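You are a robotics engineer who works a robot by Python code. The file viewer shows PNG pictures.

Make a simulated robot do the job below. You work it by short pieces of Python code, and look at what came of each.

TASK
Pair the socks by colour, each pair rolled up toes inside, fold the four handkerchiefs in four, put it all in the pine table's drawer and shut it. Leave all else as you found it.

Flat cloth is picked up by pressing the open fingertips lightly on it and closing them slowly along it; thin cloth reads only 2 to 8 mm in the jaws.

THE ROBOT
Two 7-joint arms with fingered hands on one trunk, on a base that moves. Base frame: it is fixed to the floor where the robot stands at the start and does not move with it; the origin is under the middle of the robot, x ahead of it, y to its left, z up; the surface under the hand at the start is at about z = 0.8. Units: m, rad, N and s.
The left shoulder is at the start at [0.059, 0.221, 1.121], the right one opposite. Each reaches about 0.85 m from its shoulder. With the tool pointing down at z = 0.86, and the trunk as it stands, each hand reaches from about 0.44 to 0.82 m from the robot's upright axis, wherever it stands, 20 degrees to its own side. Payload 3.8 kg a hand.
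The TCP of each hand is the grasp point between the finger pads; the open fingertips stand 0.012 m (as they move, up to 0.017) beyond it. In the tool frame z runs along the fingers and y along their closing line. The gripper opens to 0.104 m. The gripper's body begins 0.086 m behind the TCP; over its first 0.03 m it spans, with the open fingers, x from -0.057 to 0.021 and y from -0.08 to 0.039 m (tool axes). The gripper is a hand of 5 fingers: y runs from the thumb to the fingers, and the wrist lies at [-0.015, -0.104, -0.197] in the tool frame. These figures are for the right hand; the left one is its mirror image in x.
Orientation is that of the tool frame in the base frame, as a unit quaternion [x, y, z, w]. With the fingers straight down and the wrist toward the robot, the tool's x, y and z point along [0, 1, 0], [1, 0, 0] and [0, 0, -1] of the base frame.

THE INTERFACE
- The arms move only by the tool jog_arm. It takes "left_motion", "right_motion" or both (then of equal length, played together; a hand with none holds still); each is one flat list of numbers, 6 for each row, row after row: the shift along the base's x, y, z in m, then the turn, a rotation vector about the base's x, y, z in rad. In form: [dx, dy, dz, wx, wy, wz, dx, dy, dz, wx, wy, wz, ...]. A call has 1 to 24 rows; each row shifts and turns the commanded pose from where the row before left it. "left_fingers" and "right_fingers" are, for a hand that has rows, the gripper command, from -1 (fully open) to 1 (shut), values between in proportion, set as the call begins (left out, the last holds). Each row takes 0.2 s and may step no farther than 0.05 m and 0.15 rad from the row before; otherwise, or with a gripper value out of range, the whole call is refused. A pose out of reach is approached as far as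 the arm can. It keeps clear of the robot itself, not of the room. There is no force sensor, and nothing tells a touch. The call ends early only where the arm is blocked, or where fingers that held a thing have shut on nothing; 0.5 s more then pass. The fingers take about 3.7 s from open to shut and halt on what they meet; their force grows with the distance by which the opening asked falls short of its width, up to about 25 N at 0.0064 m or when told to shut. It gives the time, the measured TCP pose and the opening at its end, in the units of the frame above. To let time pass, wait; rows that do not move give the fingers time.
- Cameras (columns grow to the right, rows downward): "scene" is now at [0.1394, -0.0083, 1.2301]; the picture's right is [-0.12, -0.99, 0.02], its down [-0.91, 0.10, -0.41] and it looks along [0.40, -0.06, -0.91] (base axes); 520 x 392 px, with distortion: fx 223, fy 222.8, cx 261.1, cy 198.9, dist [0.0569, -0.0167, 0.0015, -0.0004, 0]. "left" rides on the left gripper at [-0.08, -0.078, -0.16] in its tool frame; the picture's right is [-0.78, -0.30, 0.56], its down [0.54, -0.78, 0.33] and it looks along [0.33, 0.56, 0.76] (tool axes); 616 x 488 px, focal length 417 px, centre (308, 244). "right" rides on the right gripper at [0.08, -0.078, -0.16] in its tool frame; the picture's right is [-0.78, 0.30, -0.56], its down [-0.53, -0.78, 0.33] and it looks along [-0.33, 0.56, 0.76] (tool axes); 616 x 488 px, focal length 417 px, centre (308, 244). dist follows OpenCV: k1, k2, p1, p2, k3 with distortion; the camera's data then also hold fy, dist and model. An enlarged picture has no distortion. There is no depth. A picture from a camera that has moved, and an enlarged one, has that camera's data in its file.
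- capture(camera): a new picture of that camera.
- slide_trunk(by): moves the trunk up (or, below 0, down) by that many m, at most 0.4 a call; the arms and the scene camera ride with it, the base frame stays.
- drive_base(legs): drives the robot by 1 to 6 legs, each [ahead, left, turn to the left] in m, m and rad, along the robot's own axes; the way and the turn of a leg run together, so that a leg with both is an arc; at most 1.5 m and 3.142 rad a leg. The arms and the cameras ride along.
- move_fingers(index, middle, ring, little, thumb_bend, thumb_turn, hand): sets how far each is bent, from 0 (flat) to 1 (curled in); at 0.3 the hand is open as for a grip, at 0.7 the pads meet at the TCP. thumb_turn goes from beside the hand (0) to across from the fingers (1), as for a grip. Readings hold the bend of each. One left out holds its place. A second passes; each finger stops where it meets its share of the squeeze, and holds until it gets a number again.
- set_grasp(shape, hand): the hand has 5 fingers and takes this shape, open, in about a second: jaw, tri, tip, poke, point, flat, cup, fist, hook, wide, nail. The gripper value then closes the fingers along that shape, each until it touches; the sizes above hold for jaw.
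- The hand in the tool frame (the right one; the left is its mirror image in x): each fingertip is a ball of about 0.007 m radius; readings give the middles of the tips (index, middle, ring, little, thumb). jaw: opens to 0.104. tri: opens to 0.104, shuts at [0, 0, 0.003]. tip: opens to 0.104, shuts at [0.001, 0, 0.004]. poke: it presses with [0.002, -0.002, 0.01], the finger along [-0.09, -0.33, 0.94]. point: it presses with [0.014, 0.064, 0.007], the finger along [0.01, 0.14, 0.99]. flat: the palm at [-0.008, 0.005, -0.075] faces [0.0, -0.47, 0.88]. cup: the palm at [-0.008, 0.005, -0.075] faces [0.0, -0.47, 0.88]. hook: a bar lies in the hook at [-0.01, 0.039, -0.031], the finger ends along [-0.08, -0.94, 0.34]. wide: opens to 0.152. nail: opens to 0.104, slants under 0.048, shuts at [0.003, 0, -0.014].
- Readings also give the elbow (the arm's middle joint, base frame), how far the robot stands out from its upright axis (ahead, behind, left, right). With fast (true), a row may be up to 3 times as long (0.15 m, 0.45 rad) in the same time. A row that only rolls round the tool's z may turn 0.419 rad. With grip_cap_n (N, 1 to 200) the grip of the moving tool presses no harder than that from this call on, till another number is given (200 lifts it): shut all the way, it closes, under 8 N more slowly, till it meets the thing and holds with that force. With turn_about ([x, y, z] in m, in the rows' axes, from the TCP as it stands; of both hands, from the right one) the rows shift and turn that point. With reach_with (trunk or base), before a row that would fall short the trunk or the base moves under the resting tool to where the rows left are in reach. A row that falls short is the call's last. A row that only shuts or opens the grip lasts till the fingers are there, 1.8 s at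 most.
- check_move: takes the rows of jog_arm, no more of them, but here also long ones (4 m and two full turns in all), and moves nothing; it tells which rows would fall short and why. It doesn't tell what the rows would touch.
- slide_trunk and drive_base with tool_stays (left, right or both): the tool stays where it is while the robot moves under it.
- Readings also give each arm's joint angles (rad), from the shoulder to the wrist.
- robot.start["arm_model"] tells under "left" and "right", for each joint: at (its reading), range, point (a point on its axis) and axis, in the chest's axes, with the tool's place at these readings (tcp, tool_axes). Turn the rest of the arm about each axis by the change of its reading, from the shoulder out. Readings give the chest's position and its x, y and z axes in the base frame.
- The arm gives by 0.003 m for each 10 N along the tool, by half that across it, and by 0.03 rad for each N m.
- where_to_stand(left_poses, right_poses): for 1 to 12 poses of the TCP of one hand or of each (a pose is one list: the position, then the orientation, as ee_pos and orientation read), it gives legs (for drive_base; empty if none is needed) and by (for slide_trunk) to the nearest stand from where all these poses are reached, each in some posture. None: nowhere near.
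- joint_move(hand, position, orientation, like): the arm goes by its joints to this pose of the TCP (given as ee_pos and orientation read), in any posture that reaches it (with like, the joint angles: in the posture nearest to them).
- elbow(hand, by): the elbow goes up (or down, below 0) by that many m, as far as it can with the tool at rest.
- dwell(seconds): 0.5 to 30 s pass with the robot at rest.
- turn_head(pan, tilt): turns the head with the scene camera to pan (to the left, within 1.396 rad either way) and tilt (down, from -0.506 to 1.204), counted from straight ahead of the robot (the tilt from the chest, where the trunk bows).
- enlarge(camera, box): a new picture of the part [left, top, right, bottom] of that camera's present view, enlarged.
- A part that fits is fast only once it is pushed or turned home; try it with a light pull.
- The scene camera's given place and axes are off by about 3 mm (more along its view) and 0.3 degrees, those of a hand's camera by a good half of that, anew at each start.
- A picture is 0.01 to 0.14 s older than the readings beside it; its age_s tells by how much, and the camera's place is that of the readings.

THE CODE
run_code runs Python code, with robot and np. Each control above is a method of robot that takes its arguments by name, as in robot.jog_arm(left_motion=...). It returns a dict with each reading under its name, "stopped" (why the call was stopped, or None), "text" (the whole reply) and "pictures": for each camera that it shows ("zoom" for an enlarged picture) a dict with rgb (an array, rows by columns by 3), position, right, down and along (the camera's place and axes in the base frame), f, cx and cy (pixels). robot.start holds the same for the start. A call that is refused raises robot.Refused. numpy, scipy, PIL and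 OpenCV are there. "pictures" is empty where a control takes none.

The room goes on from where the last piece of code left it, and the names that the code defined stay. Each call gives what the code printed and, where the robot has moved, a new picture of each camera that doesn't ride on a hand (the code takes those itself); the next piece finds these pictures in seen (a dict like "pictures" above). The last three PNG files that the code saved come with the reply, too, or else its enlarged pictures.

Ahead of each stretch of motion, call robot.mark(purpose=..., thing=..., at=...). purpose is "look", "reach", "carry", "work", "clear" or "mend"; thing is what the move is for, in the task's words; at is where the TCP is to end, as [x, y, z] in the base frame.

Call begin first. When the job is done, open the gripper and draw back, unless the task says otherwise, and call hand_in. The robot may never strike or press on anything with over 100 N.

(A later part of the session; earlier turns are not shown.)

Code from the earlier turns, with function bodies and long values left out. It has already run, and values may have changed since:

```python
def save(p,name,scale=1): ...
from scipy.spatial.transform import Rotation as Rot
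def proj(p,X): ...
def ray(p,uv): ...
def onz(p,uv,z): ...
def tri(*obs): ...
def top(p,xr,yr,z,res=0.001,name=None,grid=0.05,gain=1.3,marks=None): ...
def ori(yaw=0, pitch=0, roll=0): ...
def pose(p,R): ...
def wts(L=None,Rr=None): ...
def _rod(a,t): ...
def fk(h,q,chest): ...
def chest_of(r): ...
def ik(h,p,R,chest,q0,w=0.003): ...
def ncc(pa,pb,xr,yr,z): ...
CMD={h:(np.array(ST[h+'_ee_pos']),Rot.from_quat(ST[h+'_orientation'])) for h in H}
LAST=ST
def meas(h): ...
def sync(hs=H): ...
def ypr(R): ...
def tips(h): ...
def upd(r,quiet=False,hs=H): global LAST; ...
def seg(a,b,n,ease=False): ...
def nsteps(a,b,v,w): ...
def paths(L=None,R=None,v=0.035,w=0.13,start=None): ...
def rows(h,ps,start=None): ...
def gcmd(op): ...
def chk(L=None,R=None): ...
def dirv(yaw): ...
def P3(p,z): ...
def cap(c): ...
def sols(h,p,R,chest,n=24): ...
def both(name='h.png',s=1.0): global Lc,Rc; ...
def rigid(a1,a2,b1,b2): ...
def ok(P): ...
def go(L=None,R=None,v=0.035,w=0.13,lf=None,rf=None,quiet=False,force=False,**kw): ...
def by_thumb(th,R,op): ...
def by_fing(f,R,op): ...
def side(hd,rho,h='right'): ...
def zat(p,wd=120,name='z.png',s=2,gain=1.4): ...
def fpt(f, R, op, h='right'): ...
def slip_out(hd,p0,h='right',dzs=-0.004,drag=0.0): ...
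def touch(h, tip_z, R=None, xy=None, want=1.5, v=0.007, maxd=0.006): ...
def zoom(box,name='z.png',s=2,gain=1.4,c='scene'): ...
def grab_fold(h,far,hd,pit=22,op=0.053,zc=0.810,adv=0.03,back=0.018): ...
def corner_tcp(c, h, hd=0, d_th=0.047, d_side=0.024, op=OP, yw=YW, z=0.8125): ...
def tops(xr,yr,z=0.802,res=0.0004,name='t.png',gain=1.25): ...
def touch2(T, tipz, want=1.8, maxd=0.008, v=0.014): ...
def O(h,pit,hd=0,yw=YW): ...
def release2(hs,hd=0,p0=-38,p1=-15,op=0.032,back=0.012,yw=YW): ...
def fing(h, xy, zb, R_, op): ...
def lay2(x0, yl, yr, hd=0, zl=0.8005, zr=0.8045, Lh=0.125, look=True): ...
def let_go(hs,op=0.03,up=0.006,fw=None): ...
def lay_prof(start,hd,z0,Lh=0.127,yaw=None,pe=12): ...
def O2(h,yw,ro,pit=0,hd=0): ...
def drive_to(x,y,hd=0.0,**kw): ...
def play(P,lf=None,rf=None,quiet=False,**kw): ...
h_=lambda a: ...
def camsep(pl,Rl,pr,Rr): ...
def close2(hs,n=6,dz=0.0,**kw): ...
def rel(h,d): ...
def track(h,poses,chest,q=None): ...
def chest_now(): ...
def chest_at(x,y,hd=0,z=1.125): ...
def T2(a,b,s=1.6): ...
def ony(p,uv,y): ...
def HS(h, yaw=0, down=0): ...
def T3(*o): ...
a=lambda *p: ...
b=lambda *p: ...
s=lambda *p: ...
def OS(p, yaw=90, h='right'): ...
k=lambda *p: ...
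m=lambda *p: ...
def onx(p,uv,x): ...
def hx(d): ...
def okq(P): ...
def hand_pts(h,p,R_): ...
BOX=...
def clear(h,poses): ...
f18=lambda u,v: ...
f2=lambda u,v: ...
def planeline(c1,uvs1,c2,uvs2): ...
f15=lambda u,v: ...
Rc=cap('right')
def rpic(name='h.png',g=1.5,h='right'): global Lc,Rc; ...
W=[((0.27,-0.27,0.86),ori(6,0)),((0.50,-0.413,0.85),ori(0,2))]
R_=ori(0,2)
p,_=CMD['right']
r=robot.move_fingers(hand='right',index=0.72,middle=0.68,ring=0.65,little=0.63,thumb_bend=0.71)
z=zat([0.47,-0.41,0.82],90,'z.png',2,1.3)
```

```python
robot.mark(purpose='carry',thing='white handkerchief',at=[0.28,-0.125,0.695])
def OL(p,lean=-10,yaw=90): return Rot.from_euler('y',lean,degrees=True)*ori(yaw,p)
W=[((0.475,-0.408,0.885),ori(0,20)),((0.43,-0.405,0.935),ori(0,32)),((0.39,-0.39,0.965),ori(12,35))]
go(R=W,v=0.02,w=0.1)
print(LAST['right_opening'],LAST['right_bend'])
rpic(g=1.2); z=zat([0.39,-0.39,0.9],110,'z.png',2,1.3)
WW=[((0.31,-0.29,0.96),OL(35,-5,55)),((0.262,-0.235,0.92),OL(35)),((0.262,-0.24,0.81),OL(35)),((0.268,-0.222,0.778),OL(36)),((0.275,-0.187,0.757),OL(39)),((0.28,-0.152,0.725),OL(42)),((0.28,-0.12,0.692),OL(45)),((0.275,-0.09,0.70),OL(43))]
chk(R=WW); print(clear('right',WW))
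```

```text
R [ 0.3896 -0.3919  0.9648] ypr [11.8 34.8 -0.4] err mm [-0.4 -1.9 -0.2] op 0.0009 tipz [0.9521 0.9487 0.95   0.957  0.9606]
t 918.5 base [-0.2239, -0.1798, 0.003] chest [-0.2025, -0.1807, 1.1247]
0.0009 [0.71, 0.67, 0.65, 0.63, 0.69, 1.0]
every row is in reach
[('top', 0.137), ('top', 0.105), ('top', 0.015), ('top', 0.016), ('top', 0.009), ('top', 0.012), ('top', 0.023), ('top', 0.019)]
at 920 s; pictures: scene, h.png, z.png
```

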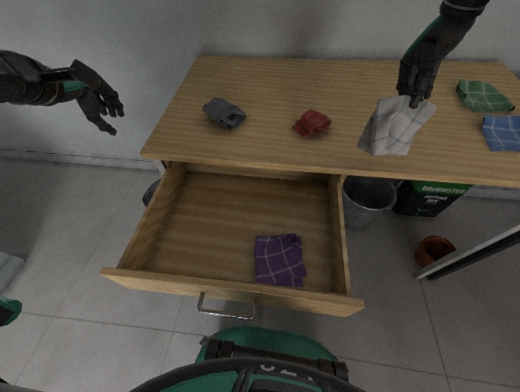

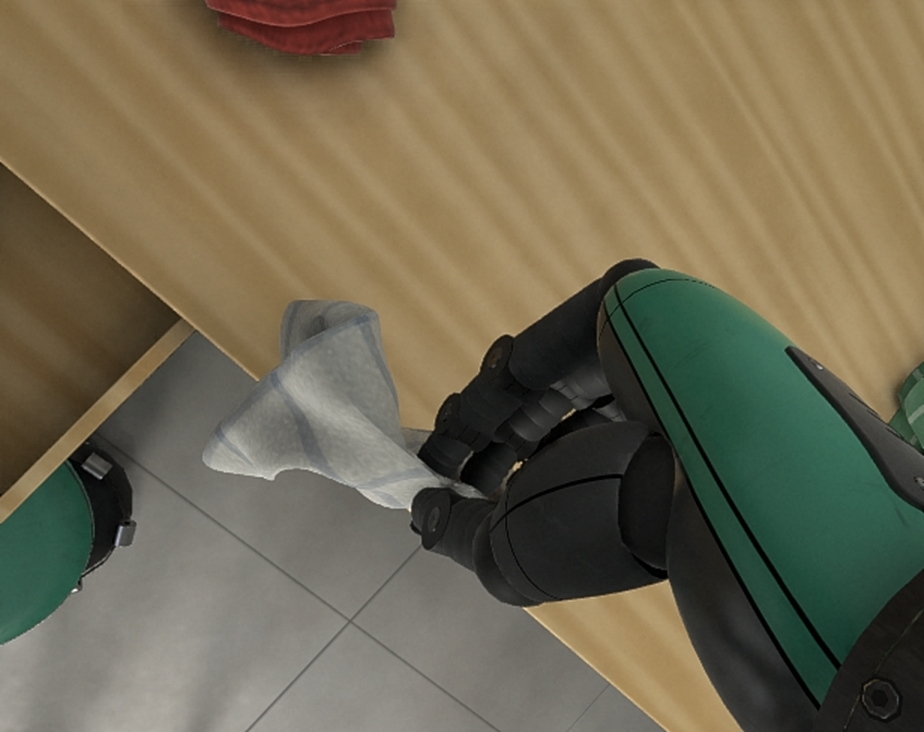

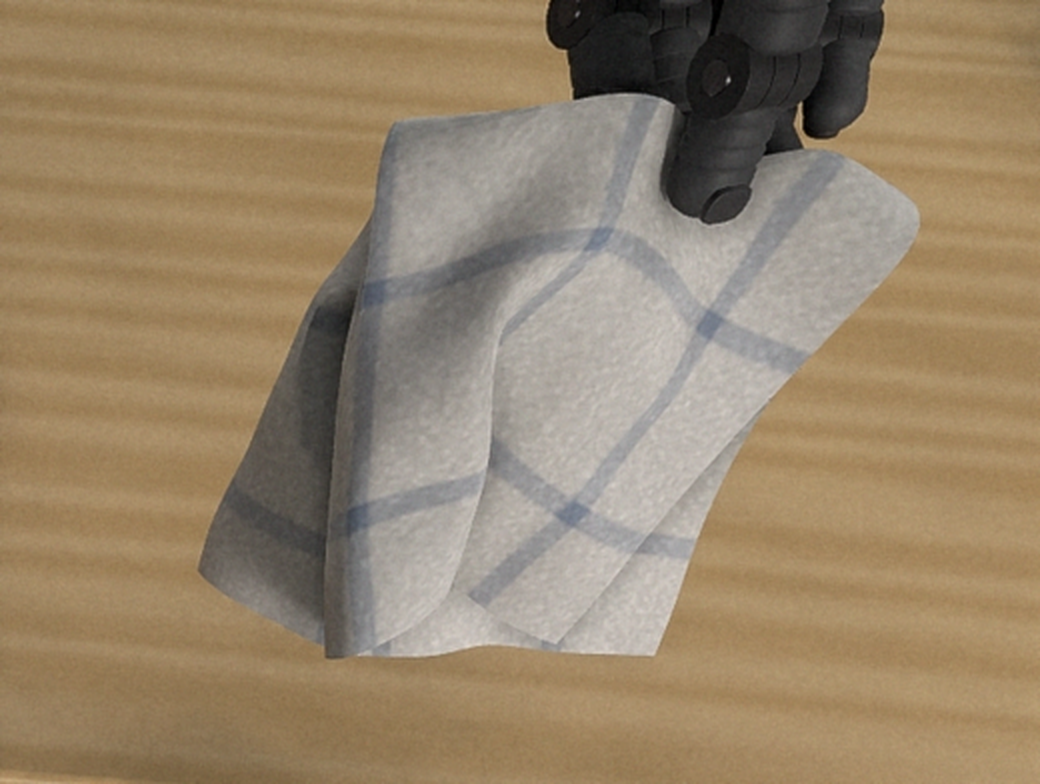

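```python
W=[((0.31,-0.29,0.96),OL(45,-5,55)),((0.258,-0.225,0.91),OL(55))]
go(R=W,v=0.025,w=0.1)
rpic(g=1.3); z=zat([0.258,-0.24,0.86],110,'z.png',2,1.4)
```

```text
R [ 0.2574 -0.226   0.9099] ypr [ 75.8  53.5 -17.1] err mm [-0.6 -1.  -0.1] op 0.0009 tipz [0.8955 0.8945 0.8963 0.9018 0.9085]
t 923.9 base [-0.2239, -0.1798, 0.003] chest [-0.2028, -0.1805, 1.1258]
at 925 s; pictures: scene, h.png, z.png
```

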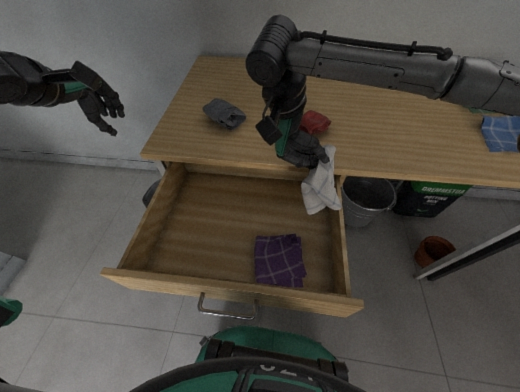

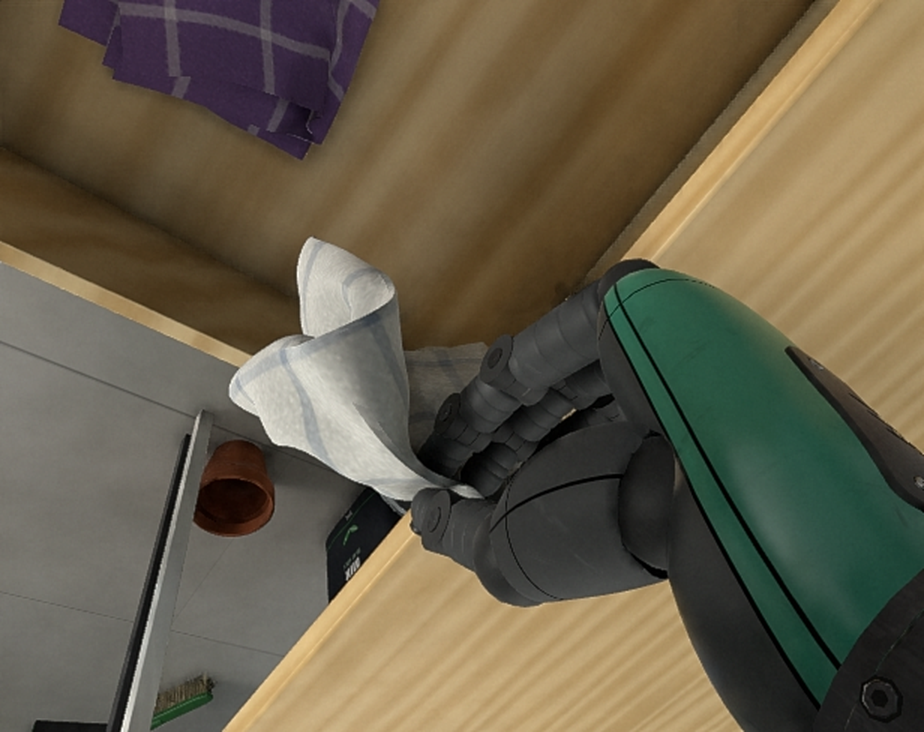

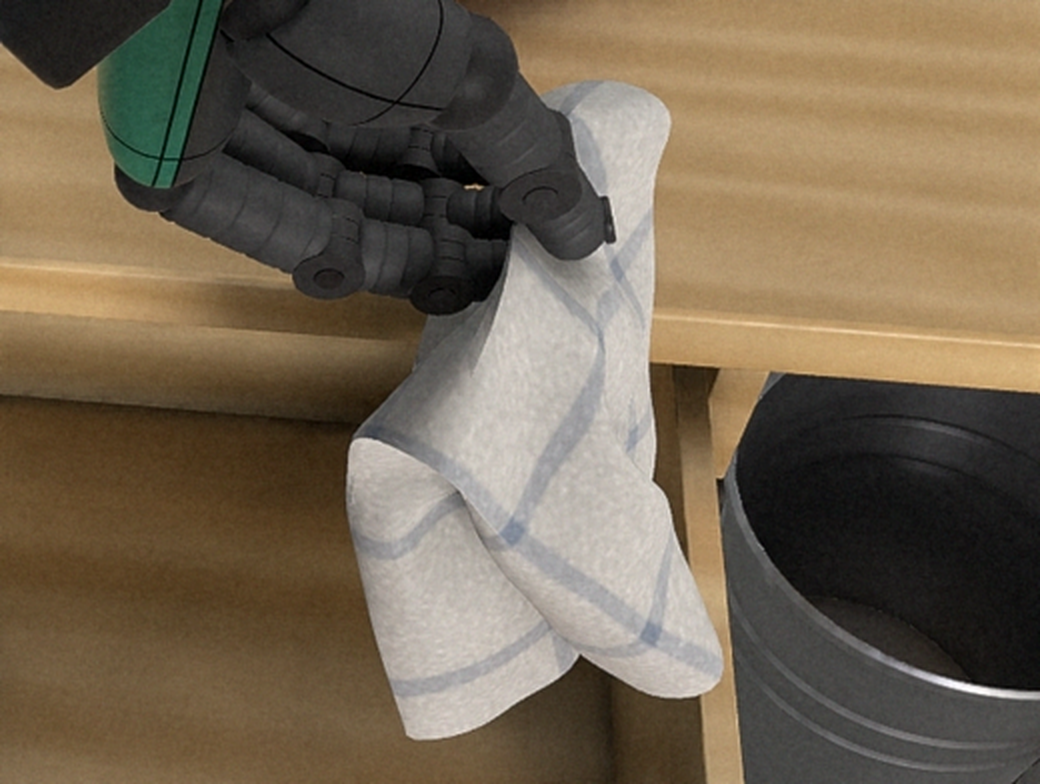

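```python
Z1=z
print('lower half end',T3((Rc,f15(311,237)),(Z1,f2(410,738))))
print('upper half end',T3((Rc,f15(231,395)),(Z1,f2(718,685))))
print('centre corner',T3((Rc,f15(395,295)),(Z1,f2(355,440))))
print('cross',T3((Rc,f15(285,352)),(Z1,f2(652,636))))
for uv in [(304,158),(323,143),(380,5)]: print('purple',onz(Rc,f15(*uv),0.668).round(3))
for uv in [(640,262),(865,5),(410,510)]: print('edge',onz(Rc,f15(*uv),0.801).round(3))
```

```text
lower half end (array([ 0.2095, -0.2241,  0.7802]), array([0.0015, 0.0015]))
upper half end (array([ 0.2123, -0.2912,  0.8155]), array([0.0009, 0.0009]))
centre corner (array([ 0.2185, -0.1957,  0.8825]), array([0.0034, 0.0034]))
cross (array([ 0.2275, -0.2739,  0.8033]), array([0.0073, 0.0073]))
purple [ 0.204 -0.219  0.668]
purple [ 0.208 -0.206  0.668]
purple [ 0.193 -0.129  0.668]
edge [ 0.334 -0.141  0.801]
edge [ 0.33  -0.01   0.801]
edge [ 0.332 -0.319  0.801]
at 925 s; pictures: none, as the robot has not moved
```

```python
BOX['top']=((0.333,-0.91,0.775),(0.9,0.26,0.801))
W=[((0.26,-0.232,0.85),OL(48,-13)),((0.26,-0.232,0.806),OL(45,-13)),((0.262,-0.214,0.783),OL(45,-13)),((0.265,-0.18,0.755),OL(45,-13)),((0.27,-0.148,0.724),OL(45,-12))]
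print(clear('right',W))
go(R=W,v=[0.025,0.02,0.014,0.014,0.014])
rpic(g=1.4); z=zat([0.27,-0.19,0.70],100,'z.png',2,1.6)
```

```text
[('top', 0.035), ('top', 0.011), ('top', 0.011), ('top', 0.015), ('top', 0.018)]
R [ 0.2704 -0.149   0.7241] ypr [ 78.4  43.7 -16.7] err mm [ 0.4 -1.   0.1] op 0.0006 tipz [0.7098 0.7097 0.713  0.721  0.7213]
t 929.1 base [-0.2239, -0.1798, 0.003] chest [-0.2025, -0.1808, 1.1253]
at 929 s; pictures: scene, h.png, z.png
```

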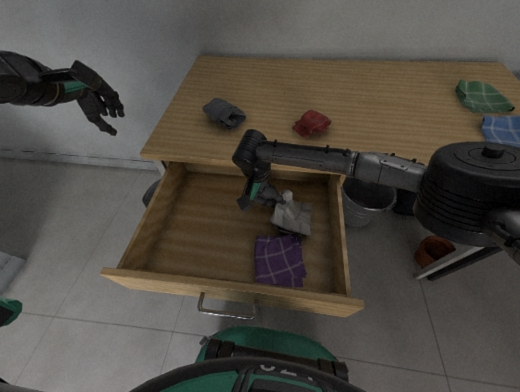

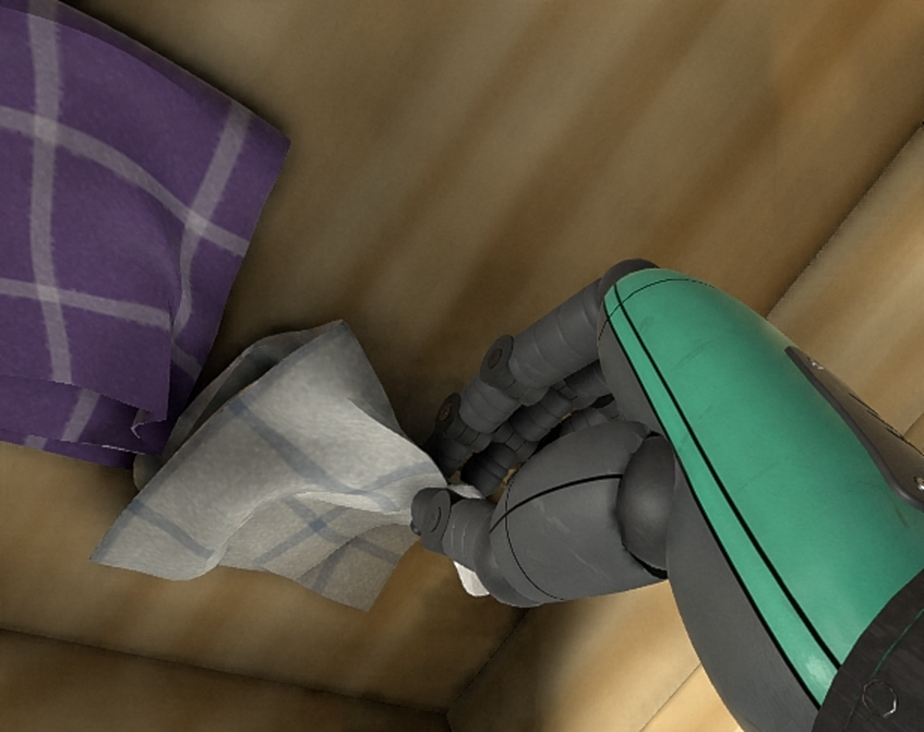

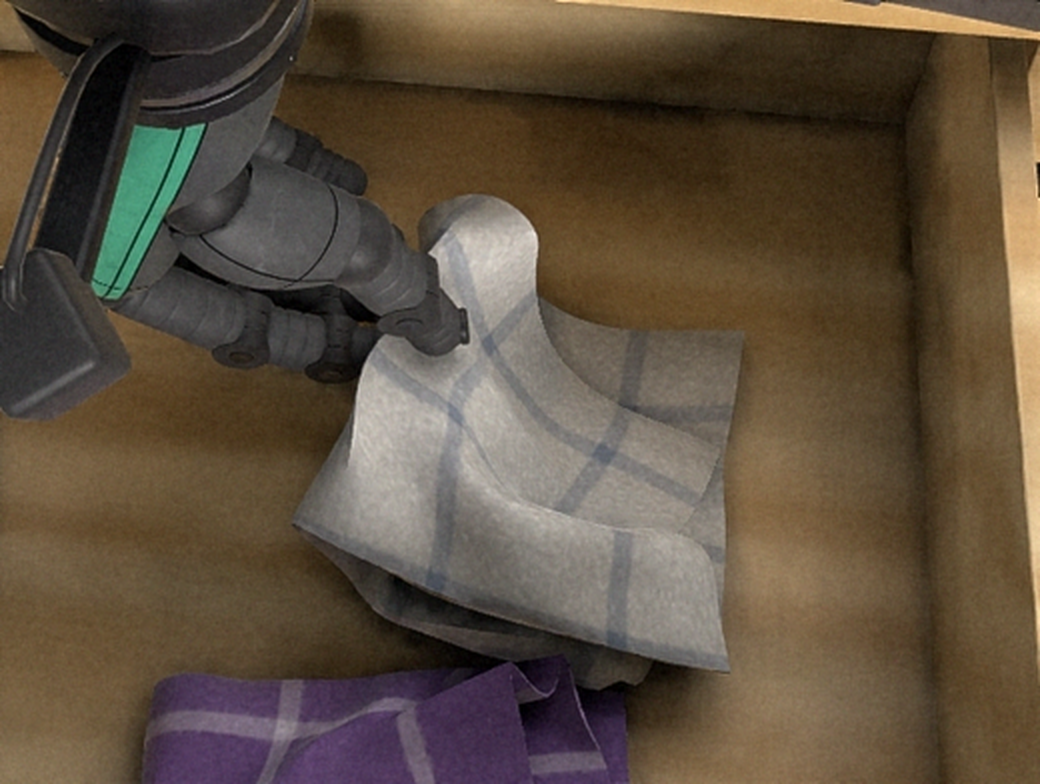

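```python
W=[((0.276,-0.125,0.702),OL(44,-11)),((0.28,-0.105,0.686),OL(42,-10))]
print(clear('right',W))
go(R=W,v=0.011)
rpic(g=1.4); z=zat([0.27,-0.17,0.68],100,'z.png',2,1.6)
```

```text
[('top', 0.014), ('top', 0.02)]
R [ 0.279  -0.1064  0.6862] ypr [ 81.3  41.1 -13.2] err mm [-1.  -1.4  0.2] op 0.0006 tipz [0.6722 0.6715 0.6746 0.6827 0.683 ]
t 930.7 base [-0.2239, -0.1798, 0.003] chest [-0.2027, -0.1804, 1.126]
at 931 s; pictures: scene, h.png, z.png
```

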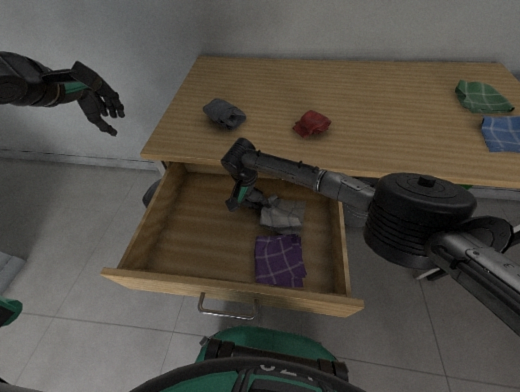

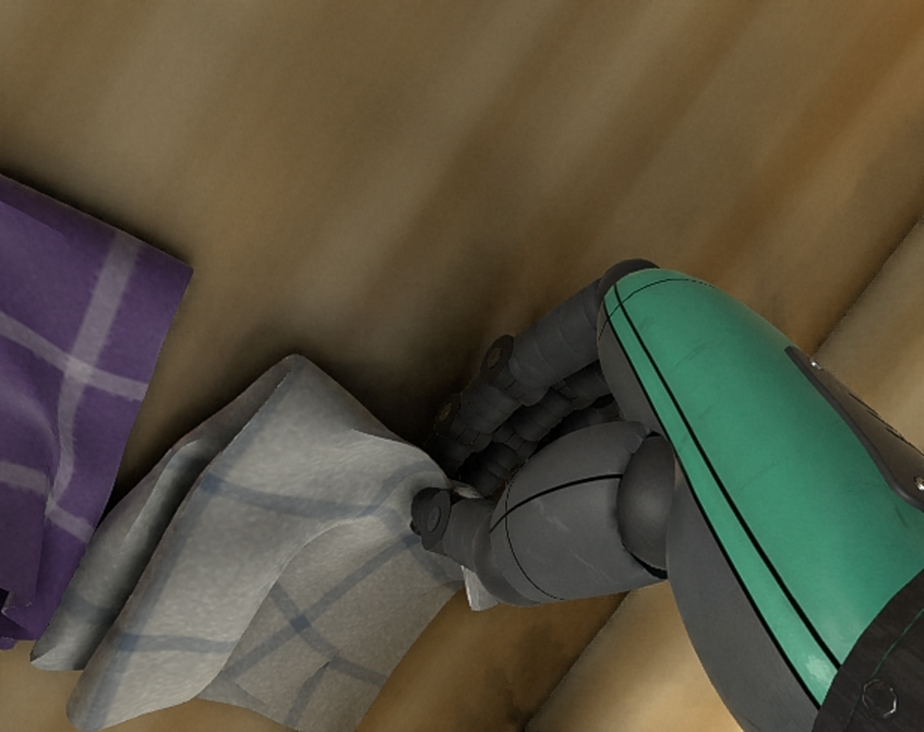

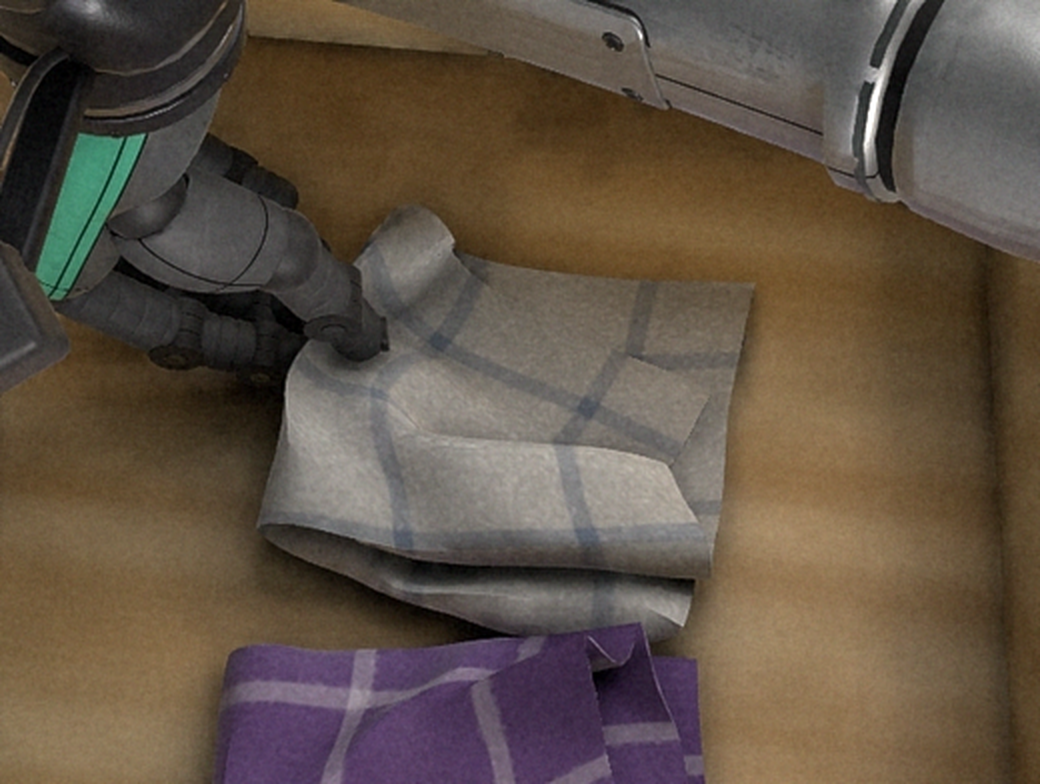

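```python
robot.mark(purpose='clear',thing='white handkerchief',at=[0.24,-0.08,0.80])
p,R_=CMD['right']
play({'right':[(p+[0,0,z_],R_) for z_ in (0.003,0.007,0.010,0.011,0.011)]},rf=gcmd(0.028),quiet=True)
print(LAST['right_opening'],tips('right')[:,2]-0.007)
W=[((0.277,-0.08,0.70),OL(38,-10)),((0.268,-0.07,0.73),OL(30,-10)),((0.245,-0.08,0.79),OL(20,-5))]
print(clear('right',W))
go(R=W,v=[0.012,0.02,0.03])
rpic(g=1.4); z=zat([0.27,-0.17,0.68],100,'z.png',2,1.6); top(Rc,(0.15,0.39),(-0.29,-0.05),0.672,0.0003,'t.png',gain=1.7)
```

```text
0.0278 [0.6718 0.6747 0.6801 0.6915 0.702 ]
[('top', 0.011), ('top', 0.015), ('top', 0.03)]
R [ 0.2449 -0.0815  0.7904] ypr [88.2 20.1 -5.4] err mm [-0.1 -1.5  0.4] op 0.0278 tipz [0.7718 0.7733 0.7781 0.7909 0.788 ]
t 933.9 base [-0.2239, -0.1798, 0.003] chest [-0.2028, -0.1804, 1.1259]
at 934 s; pictures: scene, h.png, z.png, t.png
```

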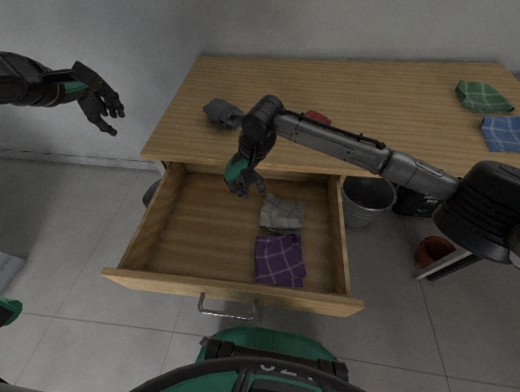

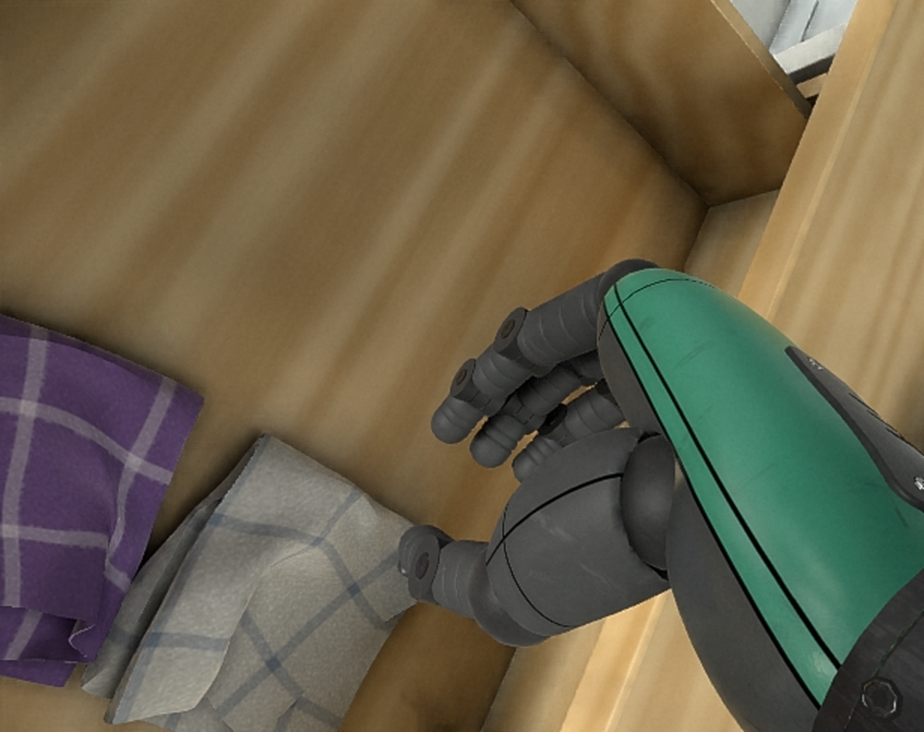

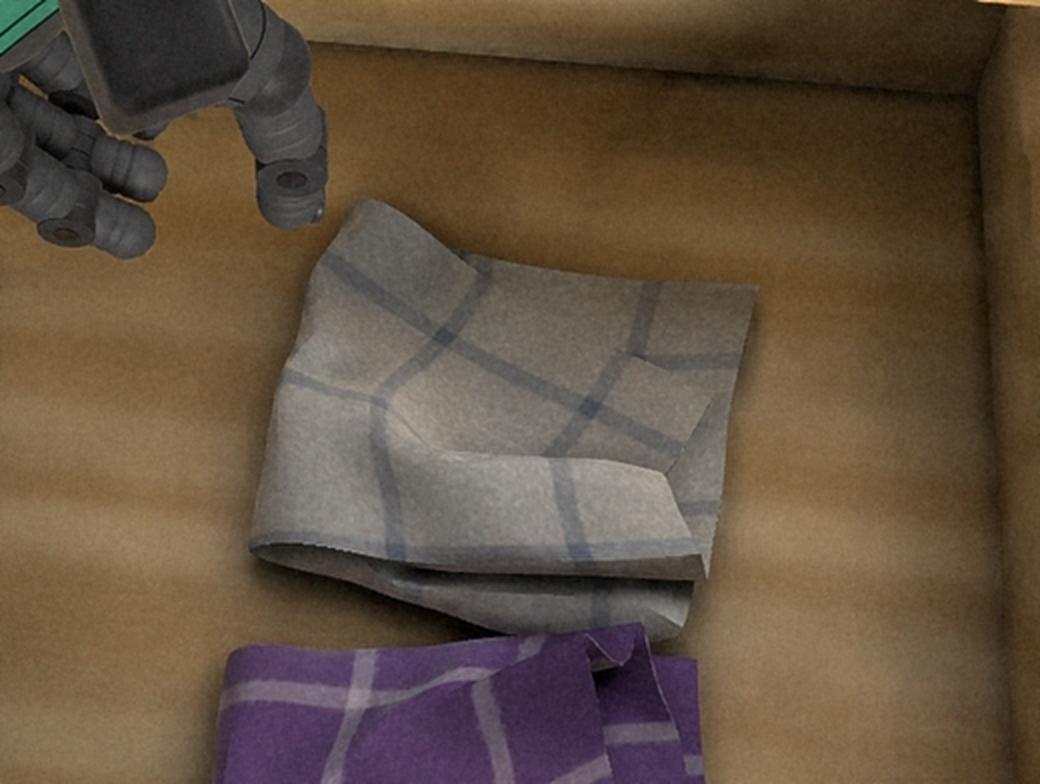

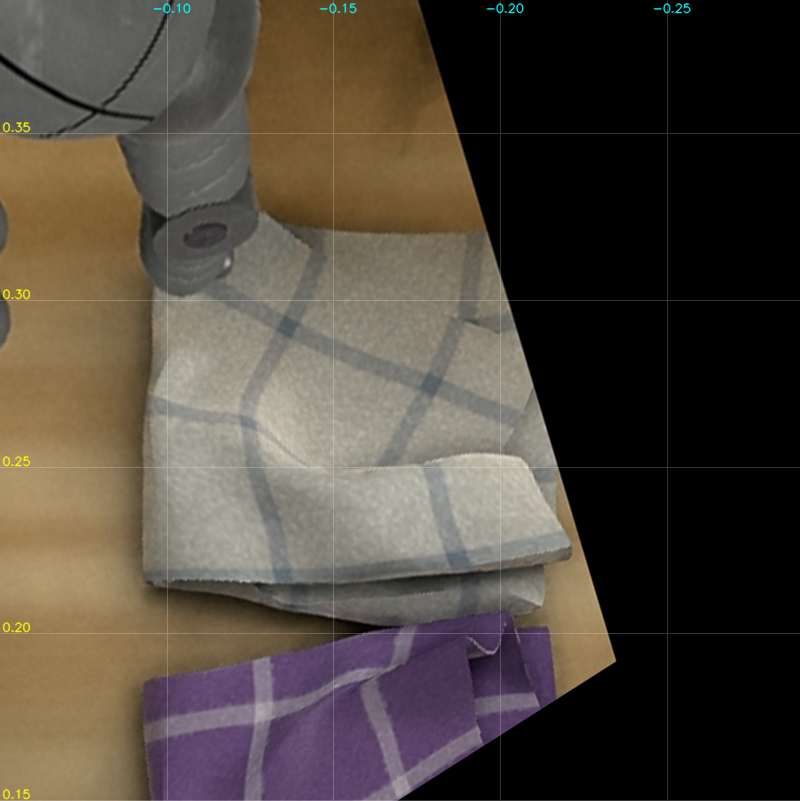

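```python
robot.mark(purpose='mend',thing='white handkerchief',at=[0.243,-0.183,0.676])
R_=ori(-18,0.5); op=0.034
q=by_thumb([0.221,-0.176,0.7],R_,op); print(q)
W=[((0.235,-0.14,0.78),ori(30,8)),(P3(q,0.72),R_)]
print(clear('right',paths(R=W+[(P3(q,0.675),R_)])['right']))
go(R=W,rf=gcmd(op),v=0.025,w=0.14)
rpic(g=1.4); top(Rc,(0.15,0.39),(-0.29,-0.05),0.674,0.0003,'t.png',gain=1.7,marks=[t[:2] for t in tips('right')]); print(LAST['right_bend'])
```

```text
[ 0.2438 -0.1834  0.7028]
[('top', 0.028), ('top', 0.027), ('top', 0.028), ('top', 0.029), ('top', 0.03), ('top', 0.033), ('top', 0.037), ('top', 0.039), ('top', 0.04), ('top', 0.037), ('top', 0.035), ('top', 0.037), ('top', 0.042), ('top', 0.042), ('top', 0.04), ('top', 0.039), ('top', 0.043), ('top', 0.043)]
R [ 0.2435 -0.1846  0.7197] ypr [-18.    0.8   0.3] err mm [-0.3 -1.2 -0.3] op 0.0328 tipz [0.709  0.7082 0.7109 0.7241 0.71  ]
t 937.3 base [-0.2239, -0.1798, 0.003] chest [-0.2026, -0.1806, 1.1254]
[0.57, 0.57, 0.57, 0.57, 0.58, 1.0]
at 937 s; pictures: scene, h.png, t.png
```

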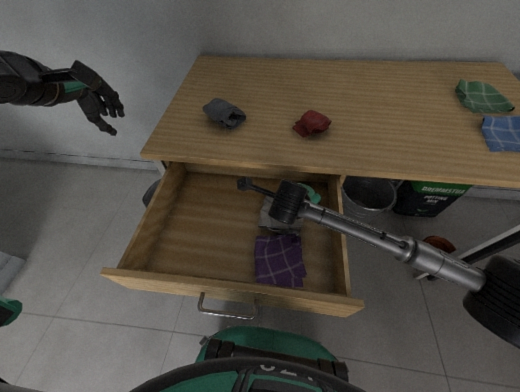

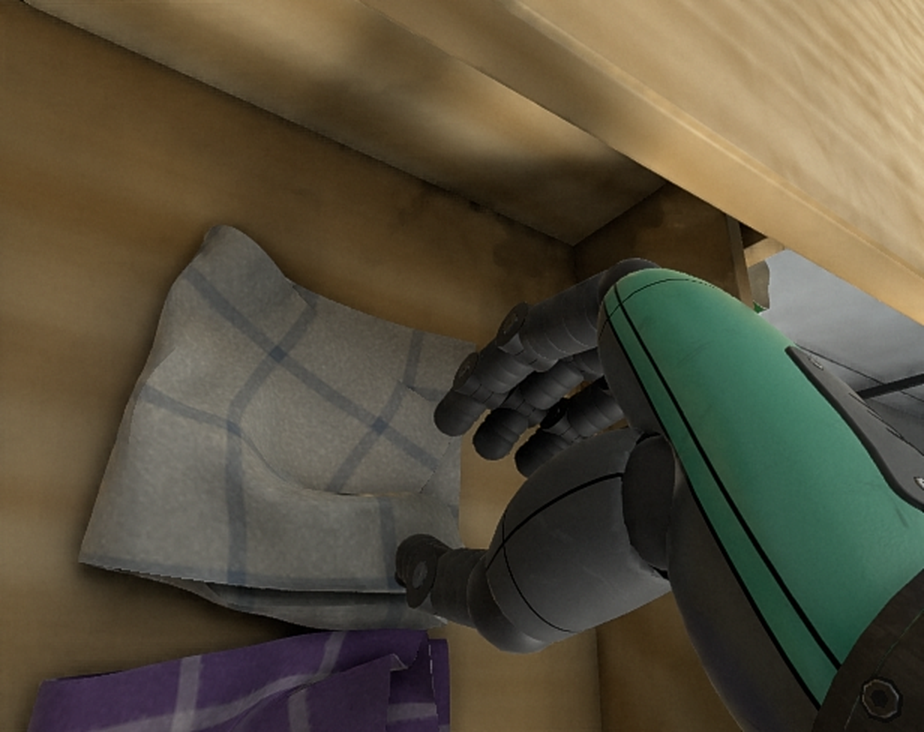

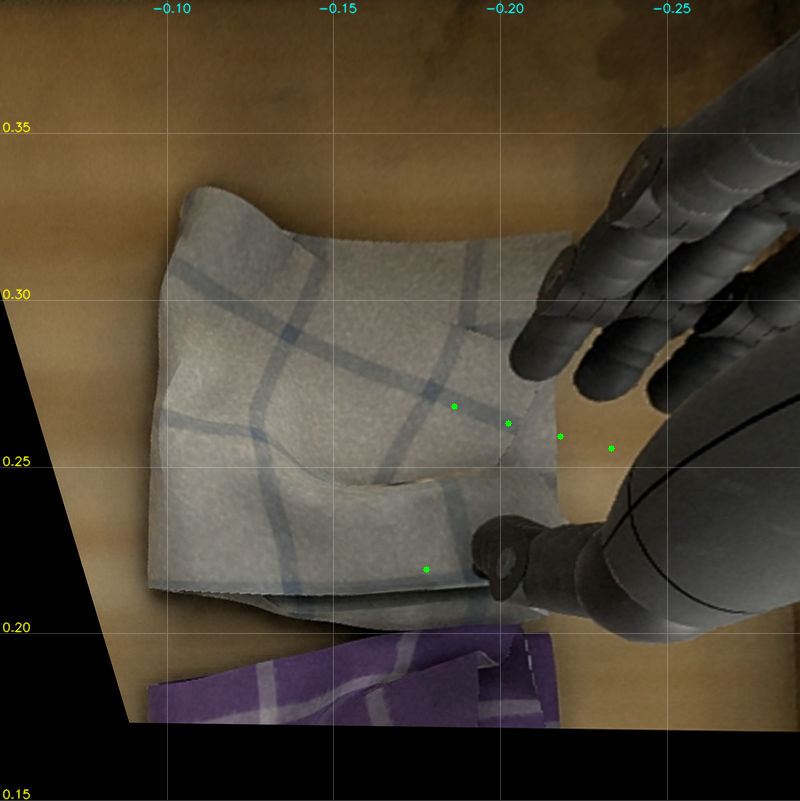

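```python
touch2({'right':([0.241,-0.176],R_)},{'right':0.6665},want=1.2,maxd=0.004)
for bnd in (0.44,0.3):
    r=robot.move_fingers(hand='right',index=bnd,middle=bnd,ring=bnd,little=bnd); upd(r,True); print(bnd,tips('right').round(3).tolist())
rpic(g=1.4); top(Rc,(0.15,0.39),(-0.29,-0.05),0.674,0.0003,'t.png',gain=1.7,marks=[t[:2] for t in tips('right')])
```

```text
right give 1.1 cmd z 0.6778 tipz [0.6683 0.6675 0.6702 0.6834 0.6695]
0.44 [[0.281, -0.184, 0.674], [0.274, -0.199, 0.675], [0.272, -0.217, 0.678], [0.259, -0.225, 0.69], [0.217, -0.169, 0.675]]
0.3 [[0.286, -0.186, 0.673], [0.29, -0.204, 0.675], [0.287, -0.221, 0.678], [0.277, -0.232, 0.695], [0.217, -0.169, 0.675]]
at 941 s; pictures: scene, h.png, t.png
```

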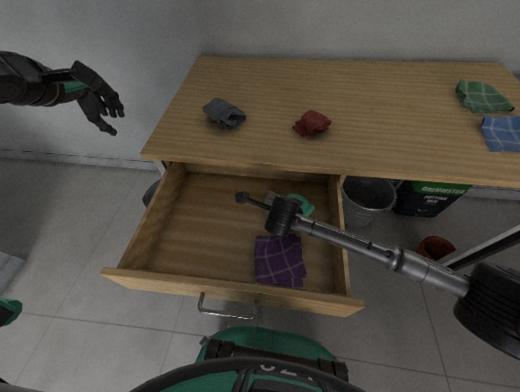

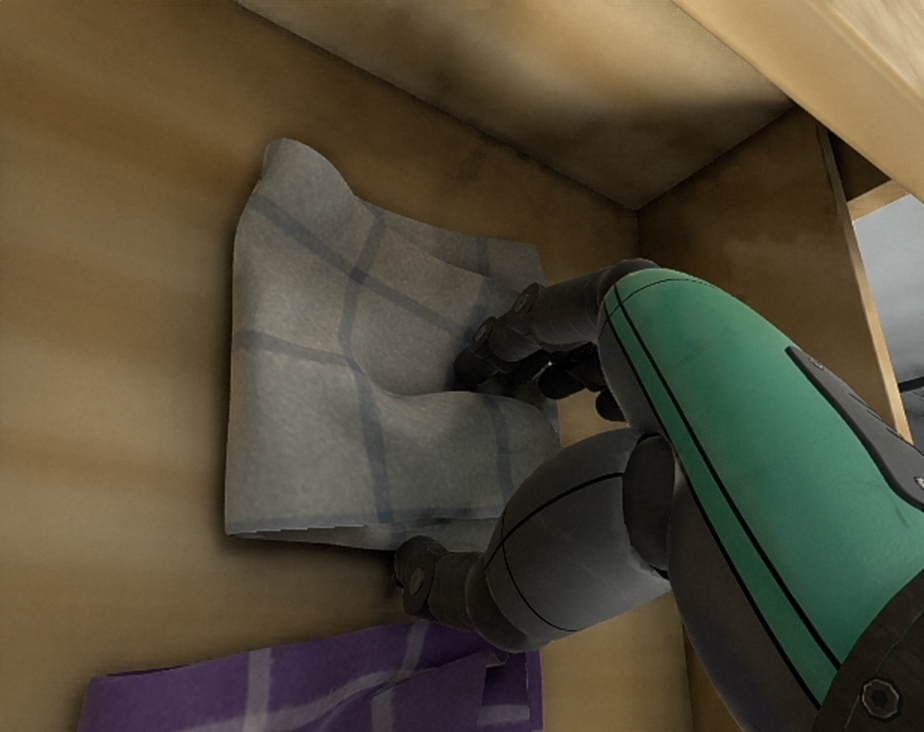

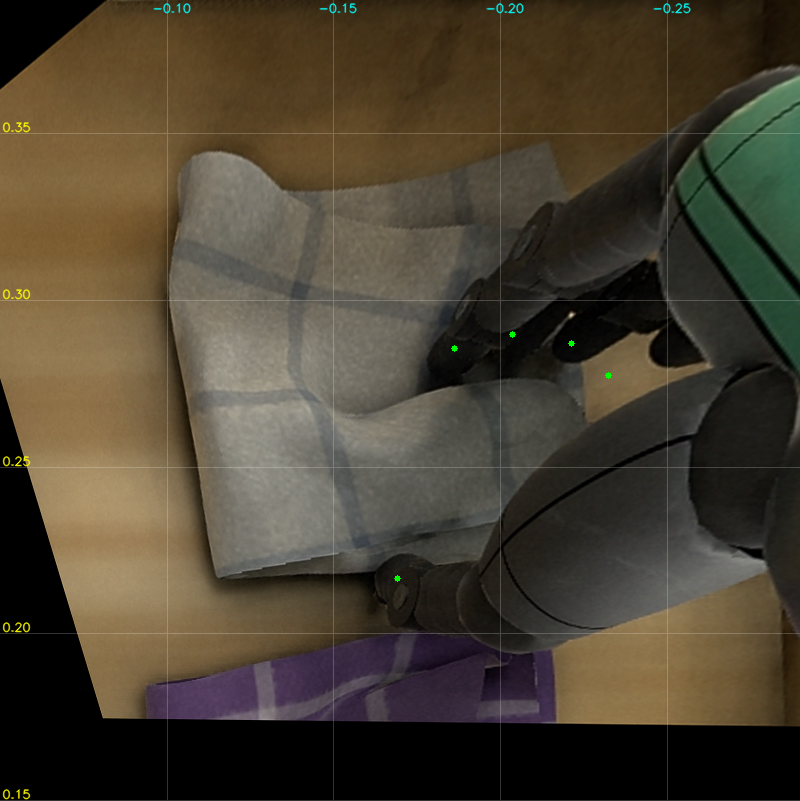

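```python
p,R_=CMD['right']
go(R=[(p+[0,0,0.012],R_),(p+[0.008,-0.012,0.045],R_)],v=0.015)
rpic(g=1.4); top(Rc,(0.17,0.41),(-0.29,-0.05),0.672,0.0003,'t.png',gain=1.7,marks=[t[:2] for t in tips('right')])
```

```text
R [ 0.2486 -0.1897  0.723 ] ypr [-17.8   0.3   0.1] err mm [-0.4 -1.7  0.2] op 0.0632 tipz [0.7109 0.7112 0.7159 0.7324 0.7128]
t 942.1 base [-0.2239, -0.1798, 0.003] chest [-0.2028, -0.1808, 1.1255]
at 942 s; pictures: scene, h.png, t.png
```

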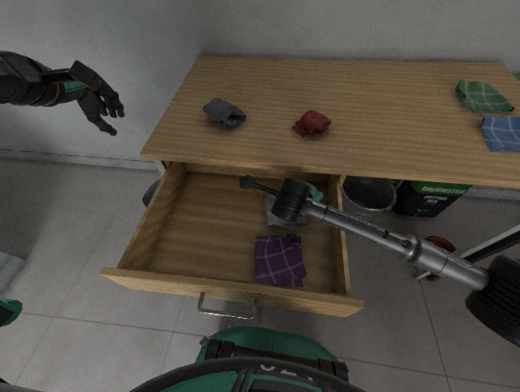

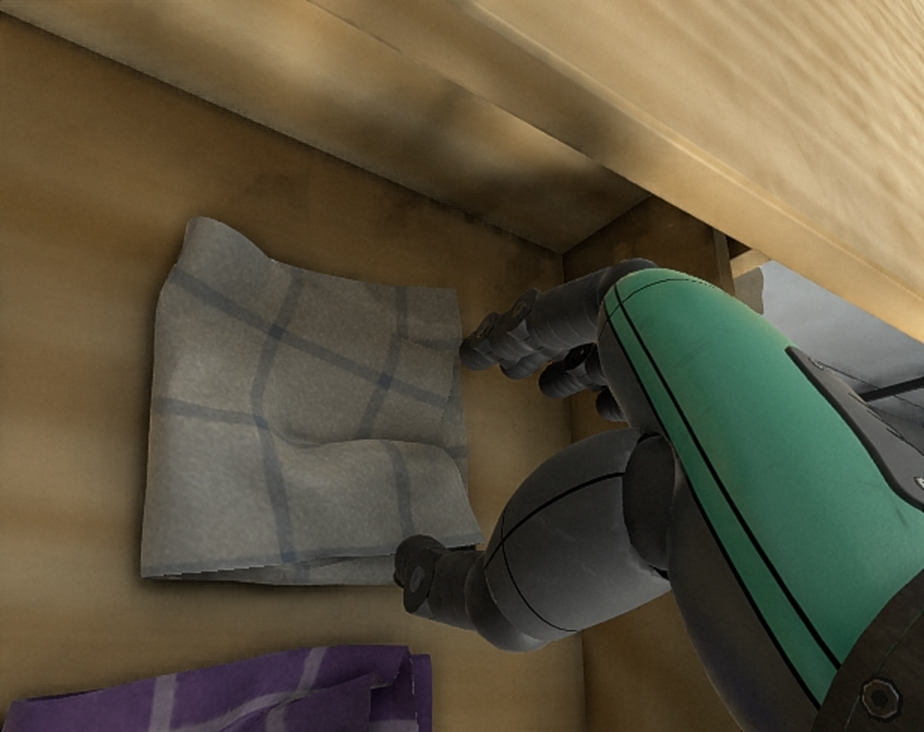

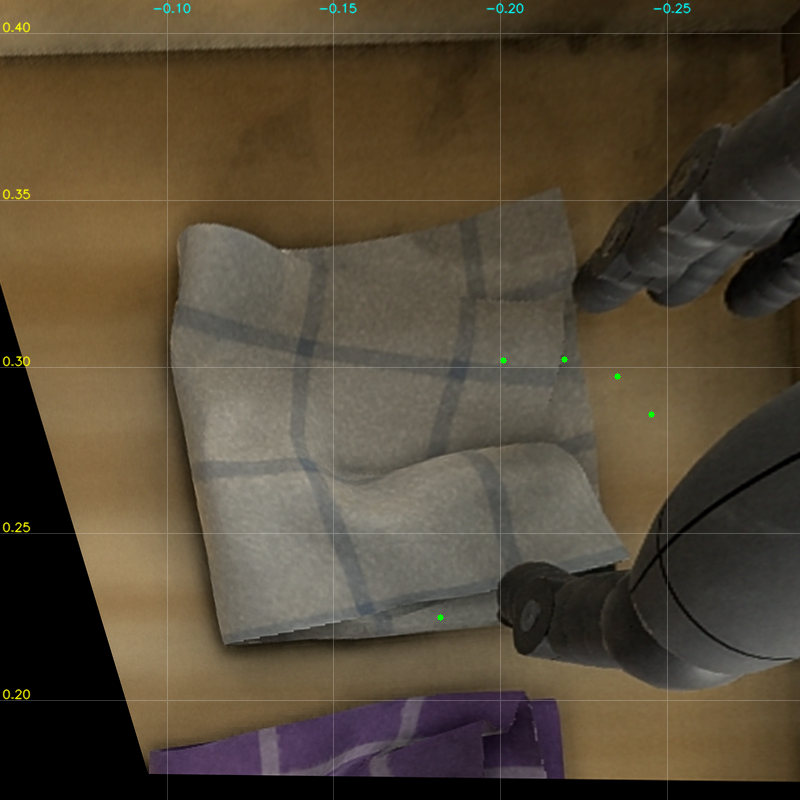

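```python
R_=ori(-8,-1); op=0.037
q=by_thumb([0.2375,-0.189,0.7],R_,op); print(q, clear('right',[(P3(q,0.71),R_),(P3(q,0.677),R_)]))
p,_=CMD['right']
play(paths(R=[(P3(q,0.712),R_)],v=0.006,w=0.05),rf=gcmd(op),quiet=True); print(LAST['right_bend'],LAST['right_opening'])
touch2({'right':(q[:2],R_)},{'right':0.6655},want=1.8,maxd=0.004); print(tips('right').round(4).tolist())
r=robot.move_fingers(hand='right',index=0.4,middle=0.4,ring=0.4,little=0.4); upd(r,True); print(tips('right').round(4).tolist())
rpic(g=1.4); top(Rc,(0.17,0.41),(-0.29,-0.05),0.672,0.0003,'t.png',gain=1.7,marks=[t[:2] for t in tips('right')])
```

```text
[ 0.2627 -0.1925  0.7034] [('top', 0.024), ('top', 0.03)]
[0.56, 0.54, 0.55, 0.56, 0.56, 1.0] 0.0368
right give 1.8 cmd z 0.6763 tipz [0.668  0.6678 0.6708 0.6838 0.668 ]
[[0.2891, -0.1911, 0.675], [0.2855, -0.2075, 0.6748], [0.2848, -0.2251, 0.6778], [0.2846, -0.2388, 0.6908], [0.2361, -0.1892, 0.675]]
[[0.3093, -0.1937, 0.6751], [0.3042, -0.2101, 0.6749], [0.3046, -0.226, 0.6792], [0.2931, -0.2386, 0.6911], [0.2367, -0.189, 0.6743]]
at 946 s; pictures: scene, h.png, t.png
```

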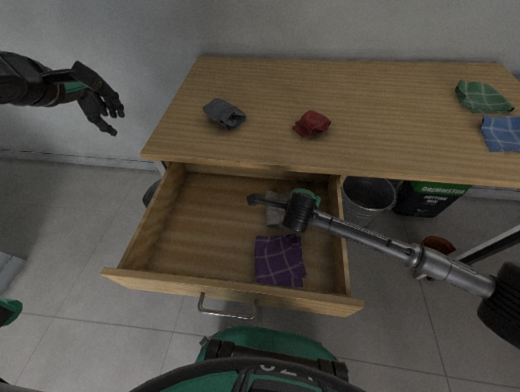

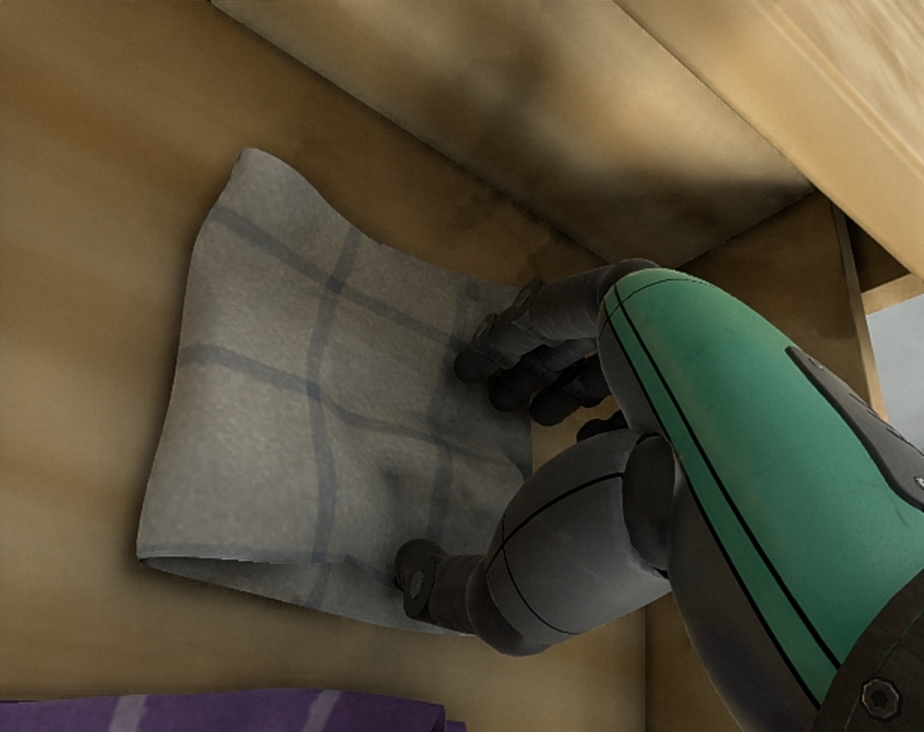

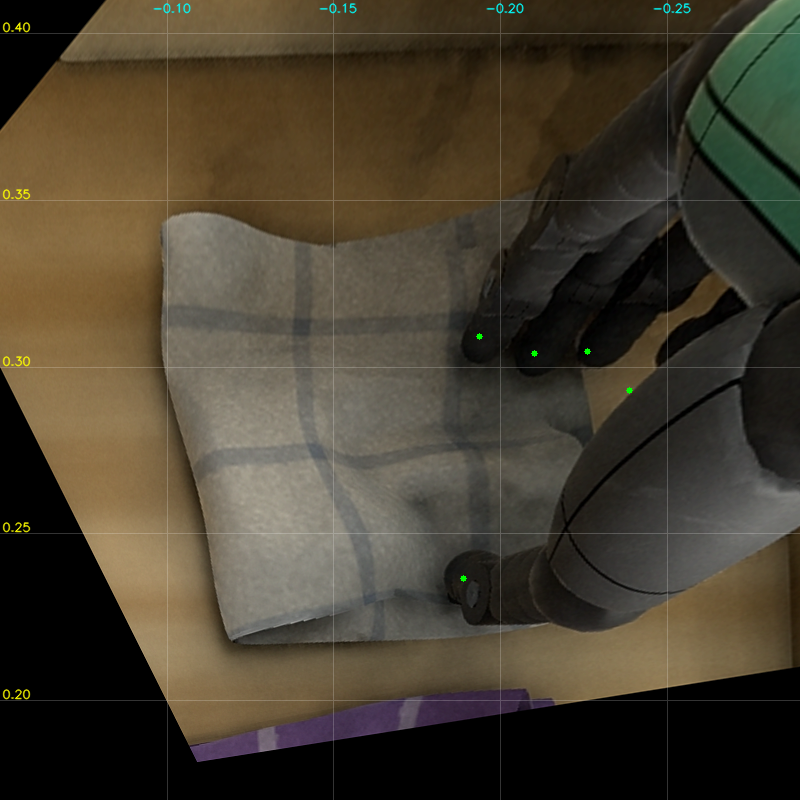

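```python
r=robot.move_fingers(hand='right',index=0.32,middle=0.3,ring=0.32,little=0.35); upd(r,True); print(tips('right').round(4).tolist())
robot.mark(purpose='clear',thing='white handkerchief',at=[0.23,-0.26,0.87])
p,R_=CMD['right']
W=[(p+[0,0,0.012],R_),(p+[-0.025,-0.005,0.05],R_)]
go(R=W,v=0.015,quiet=True)
rpic(g=1.4); top(Rc,(0.17,0.41),(-0.29,-0.05),0.672,0.0003,'t.png',gain=1.7)
```

```text
[[0.3099, -0.1933, 0.6739], [0.3189, -0.2116, 0.676], [0.3151, -0.2283, 0.6786], [0.3078, -0.2424, 0.6958], [0.2361, -0.1903, 0.6748]]
at 949 s; pictures: scene, h.png, t.png
```

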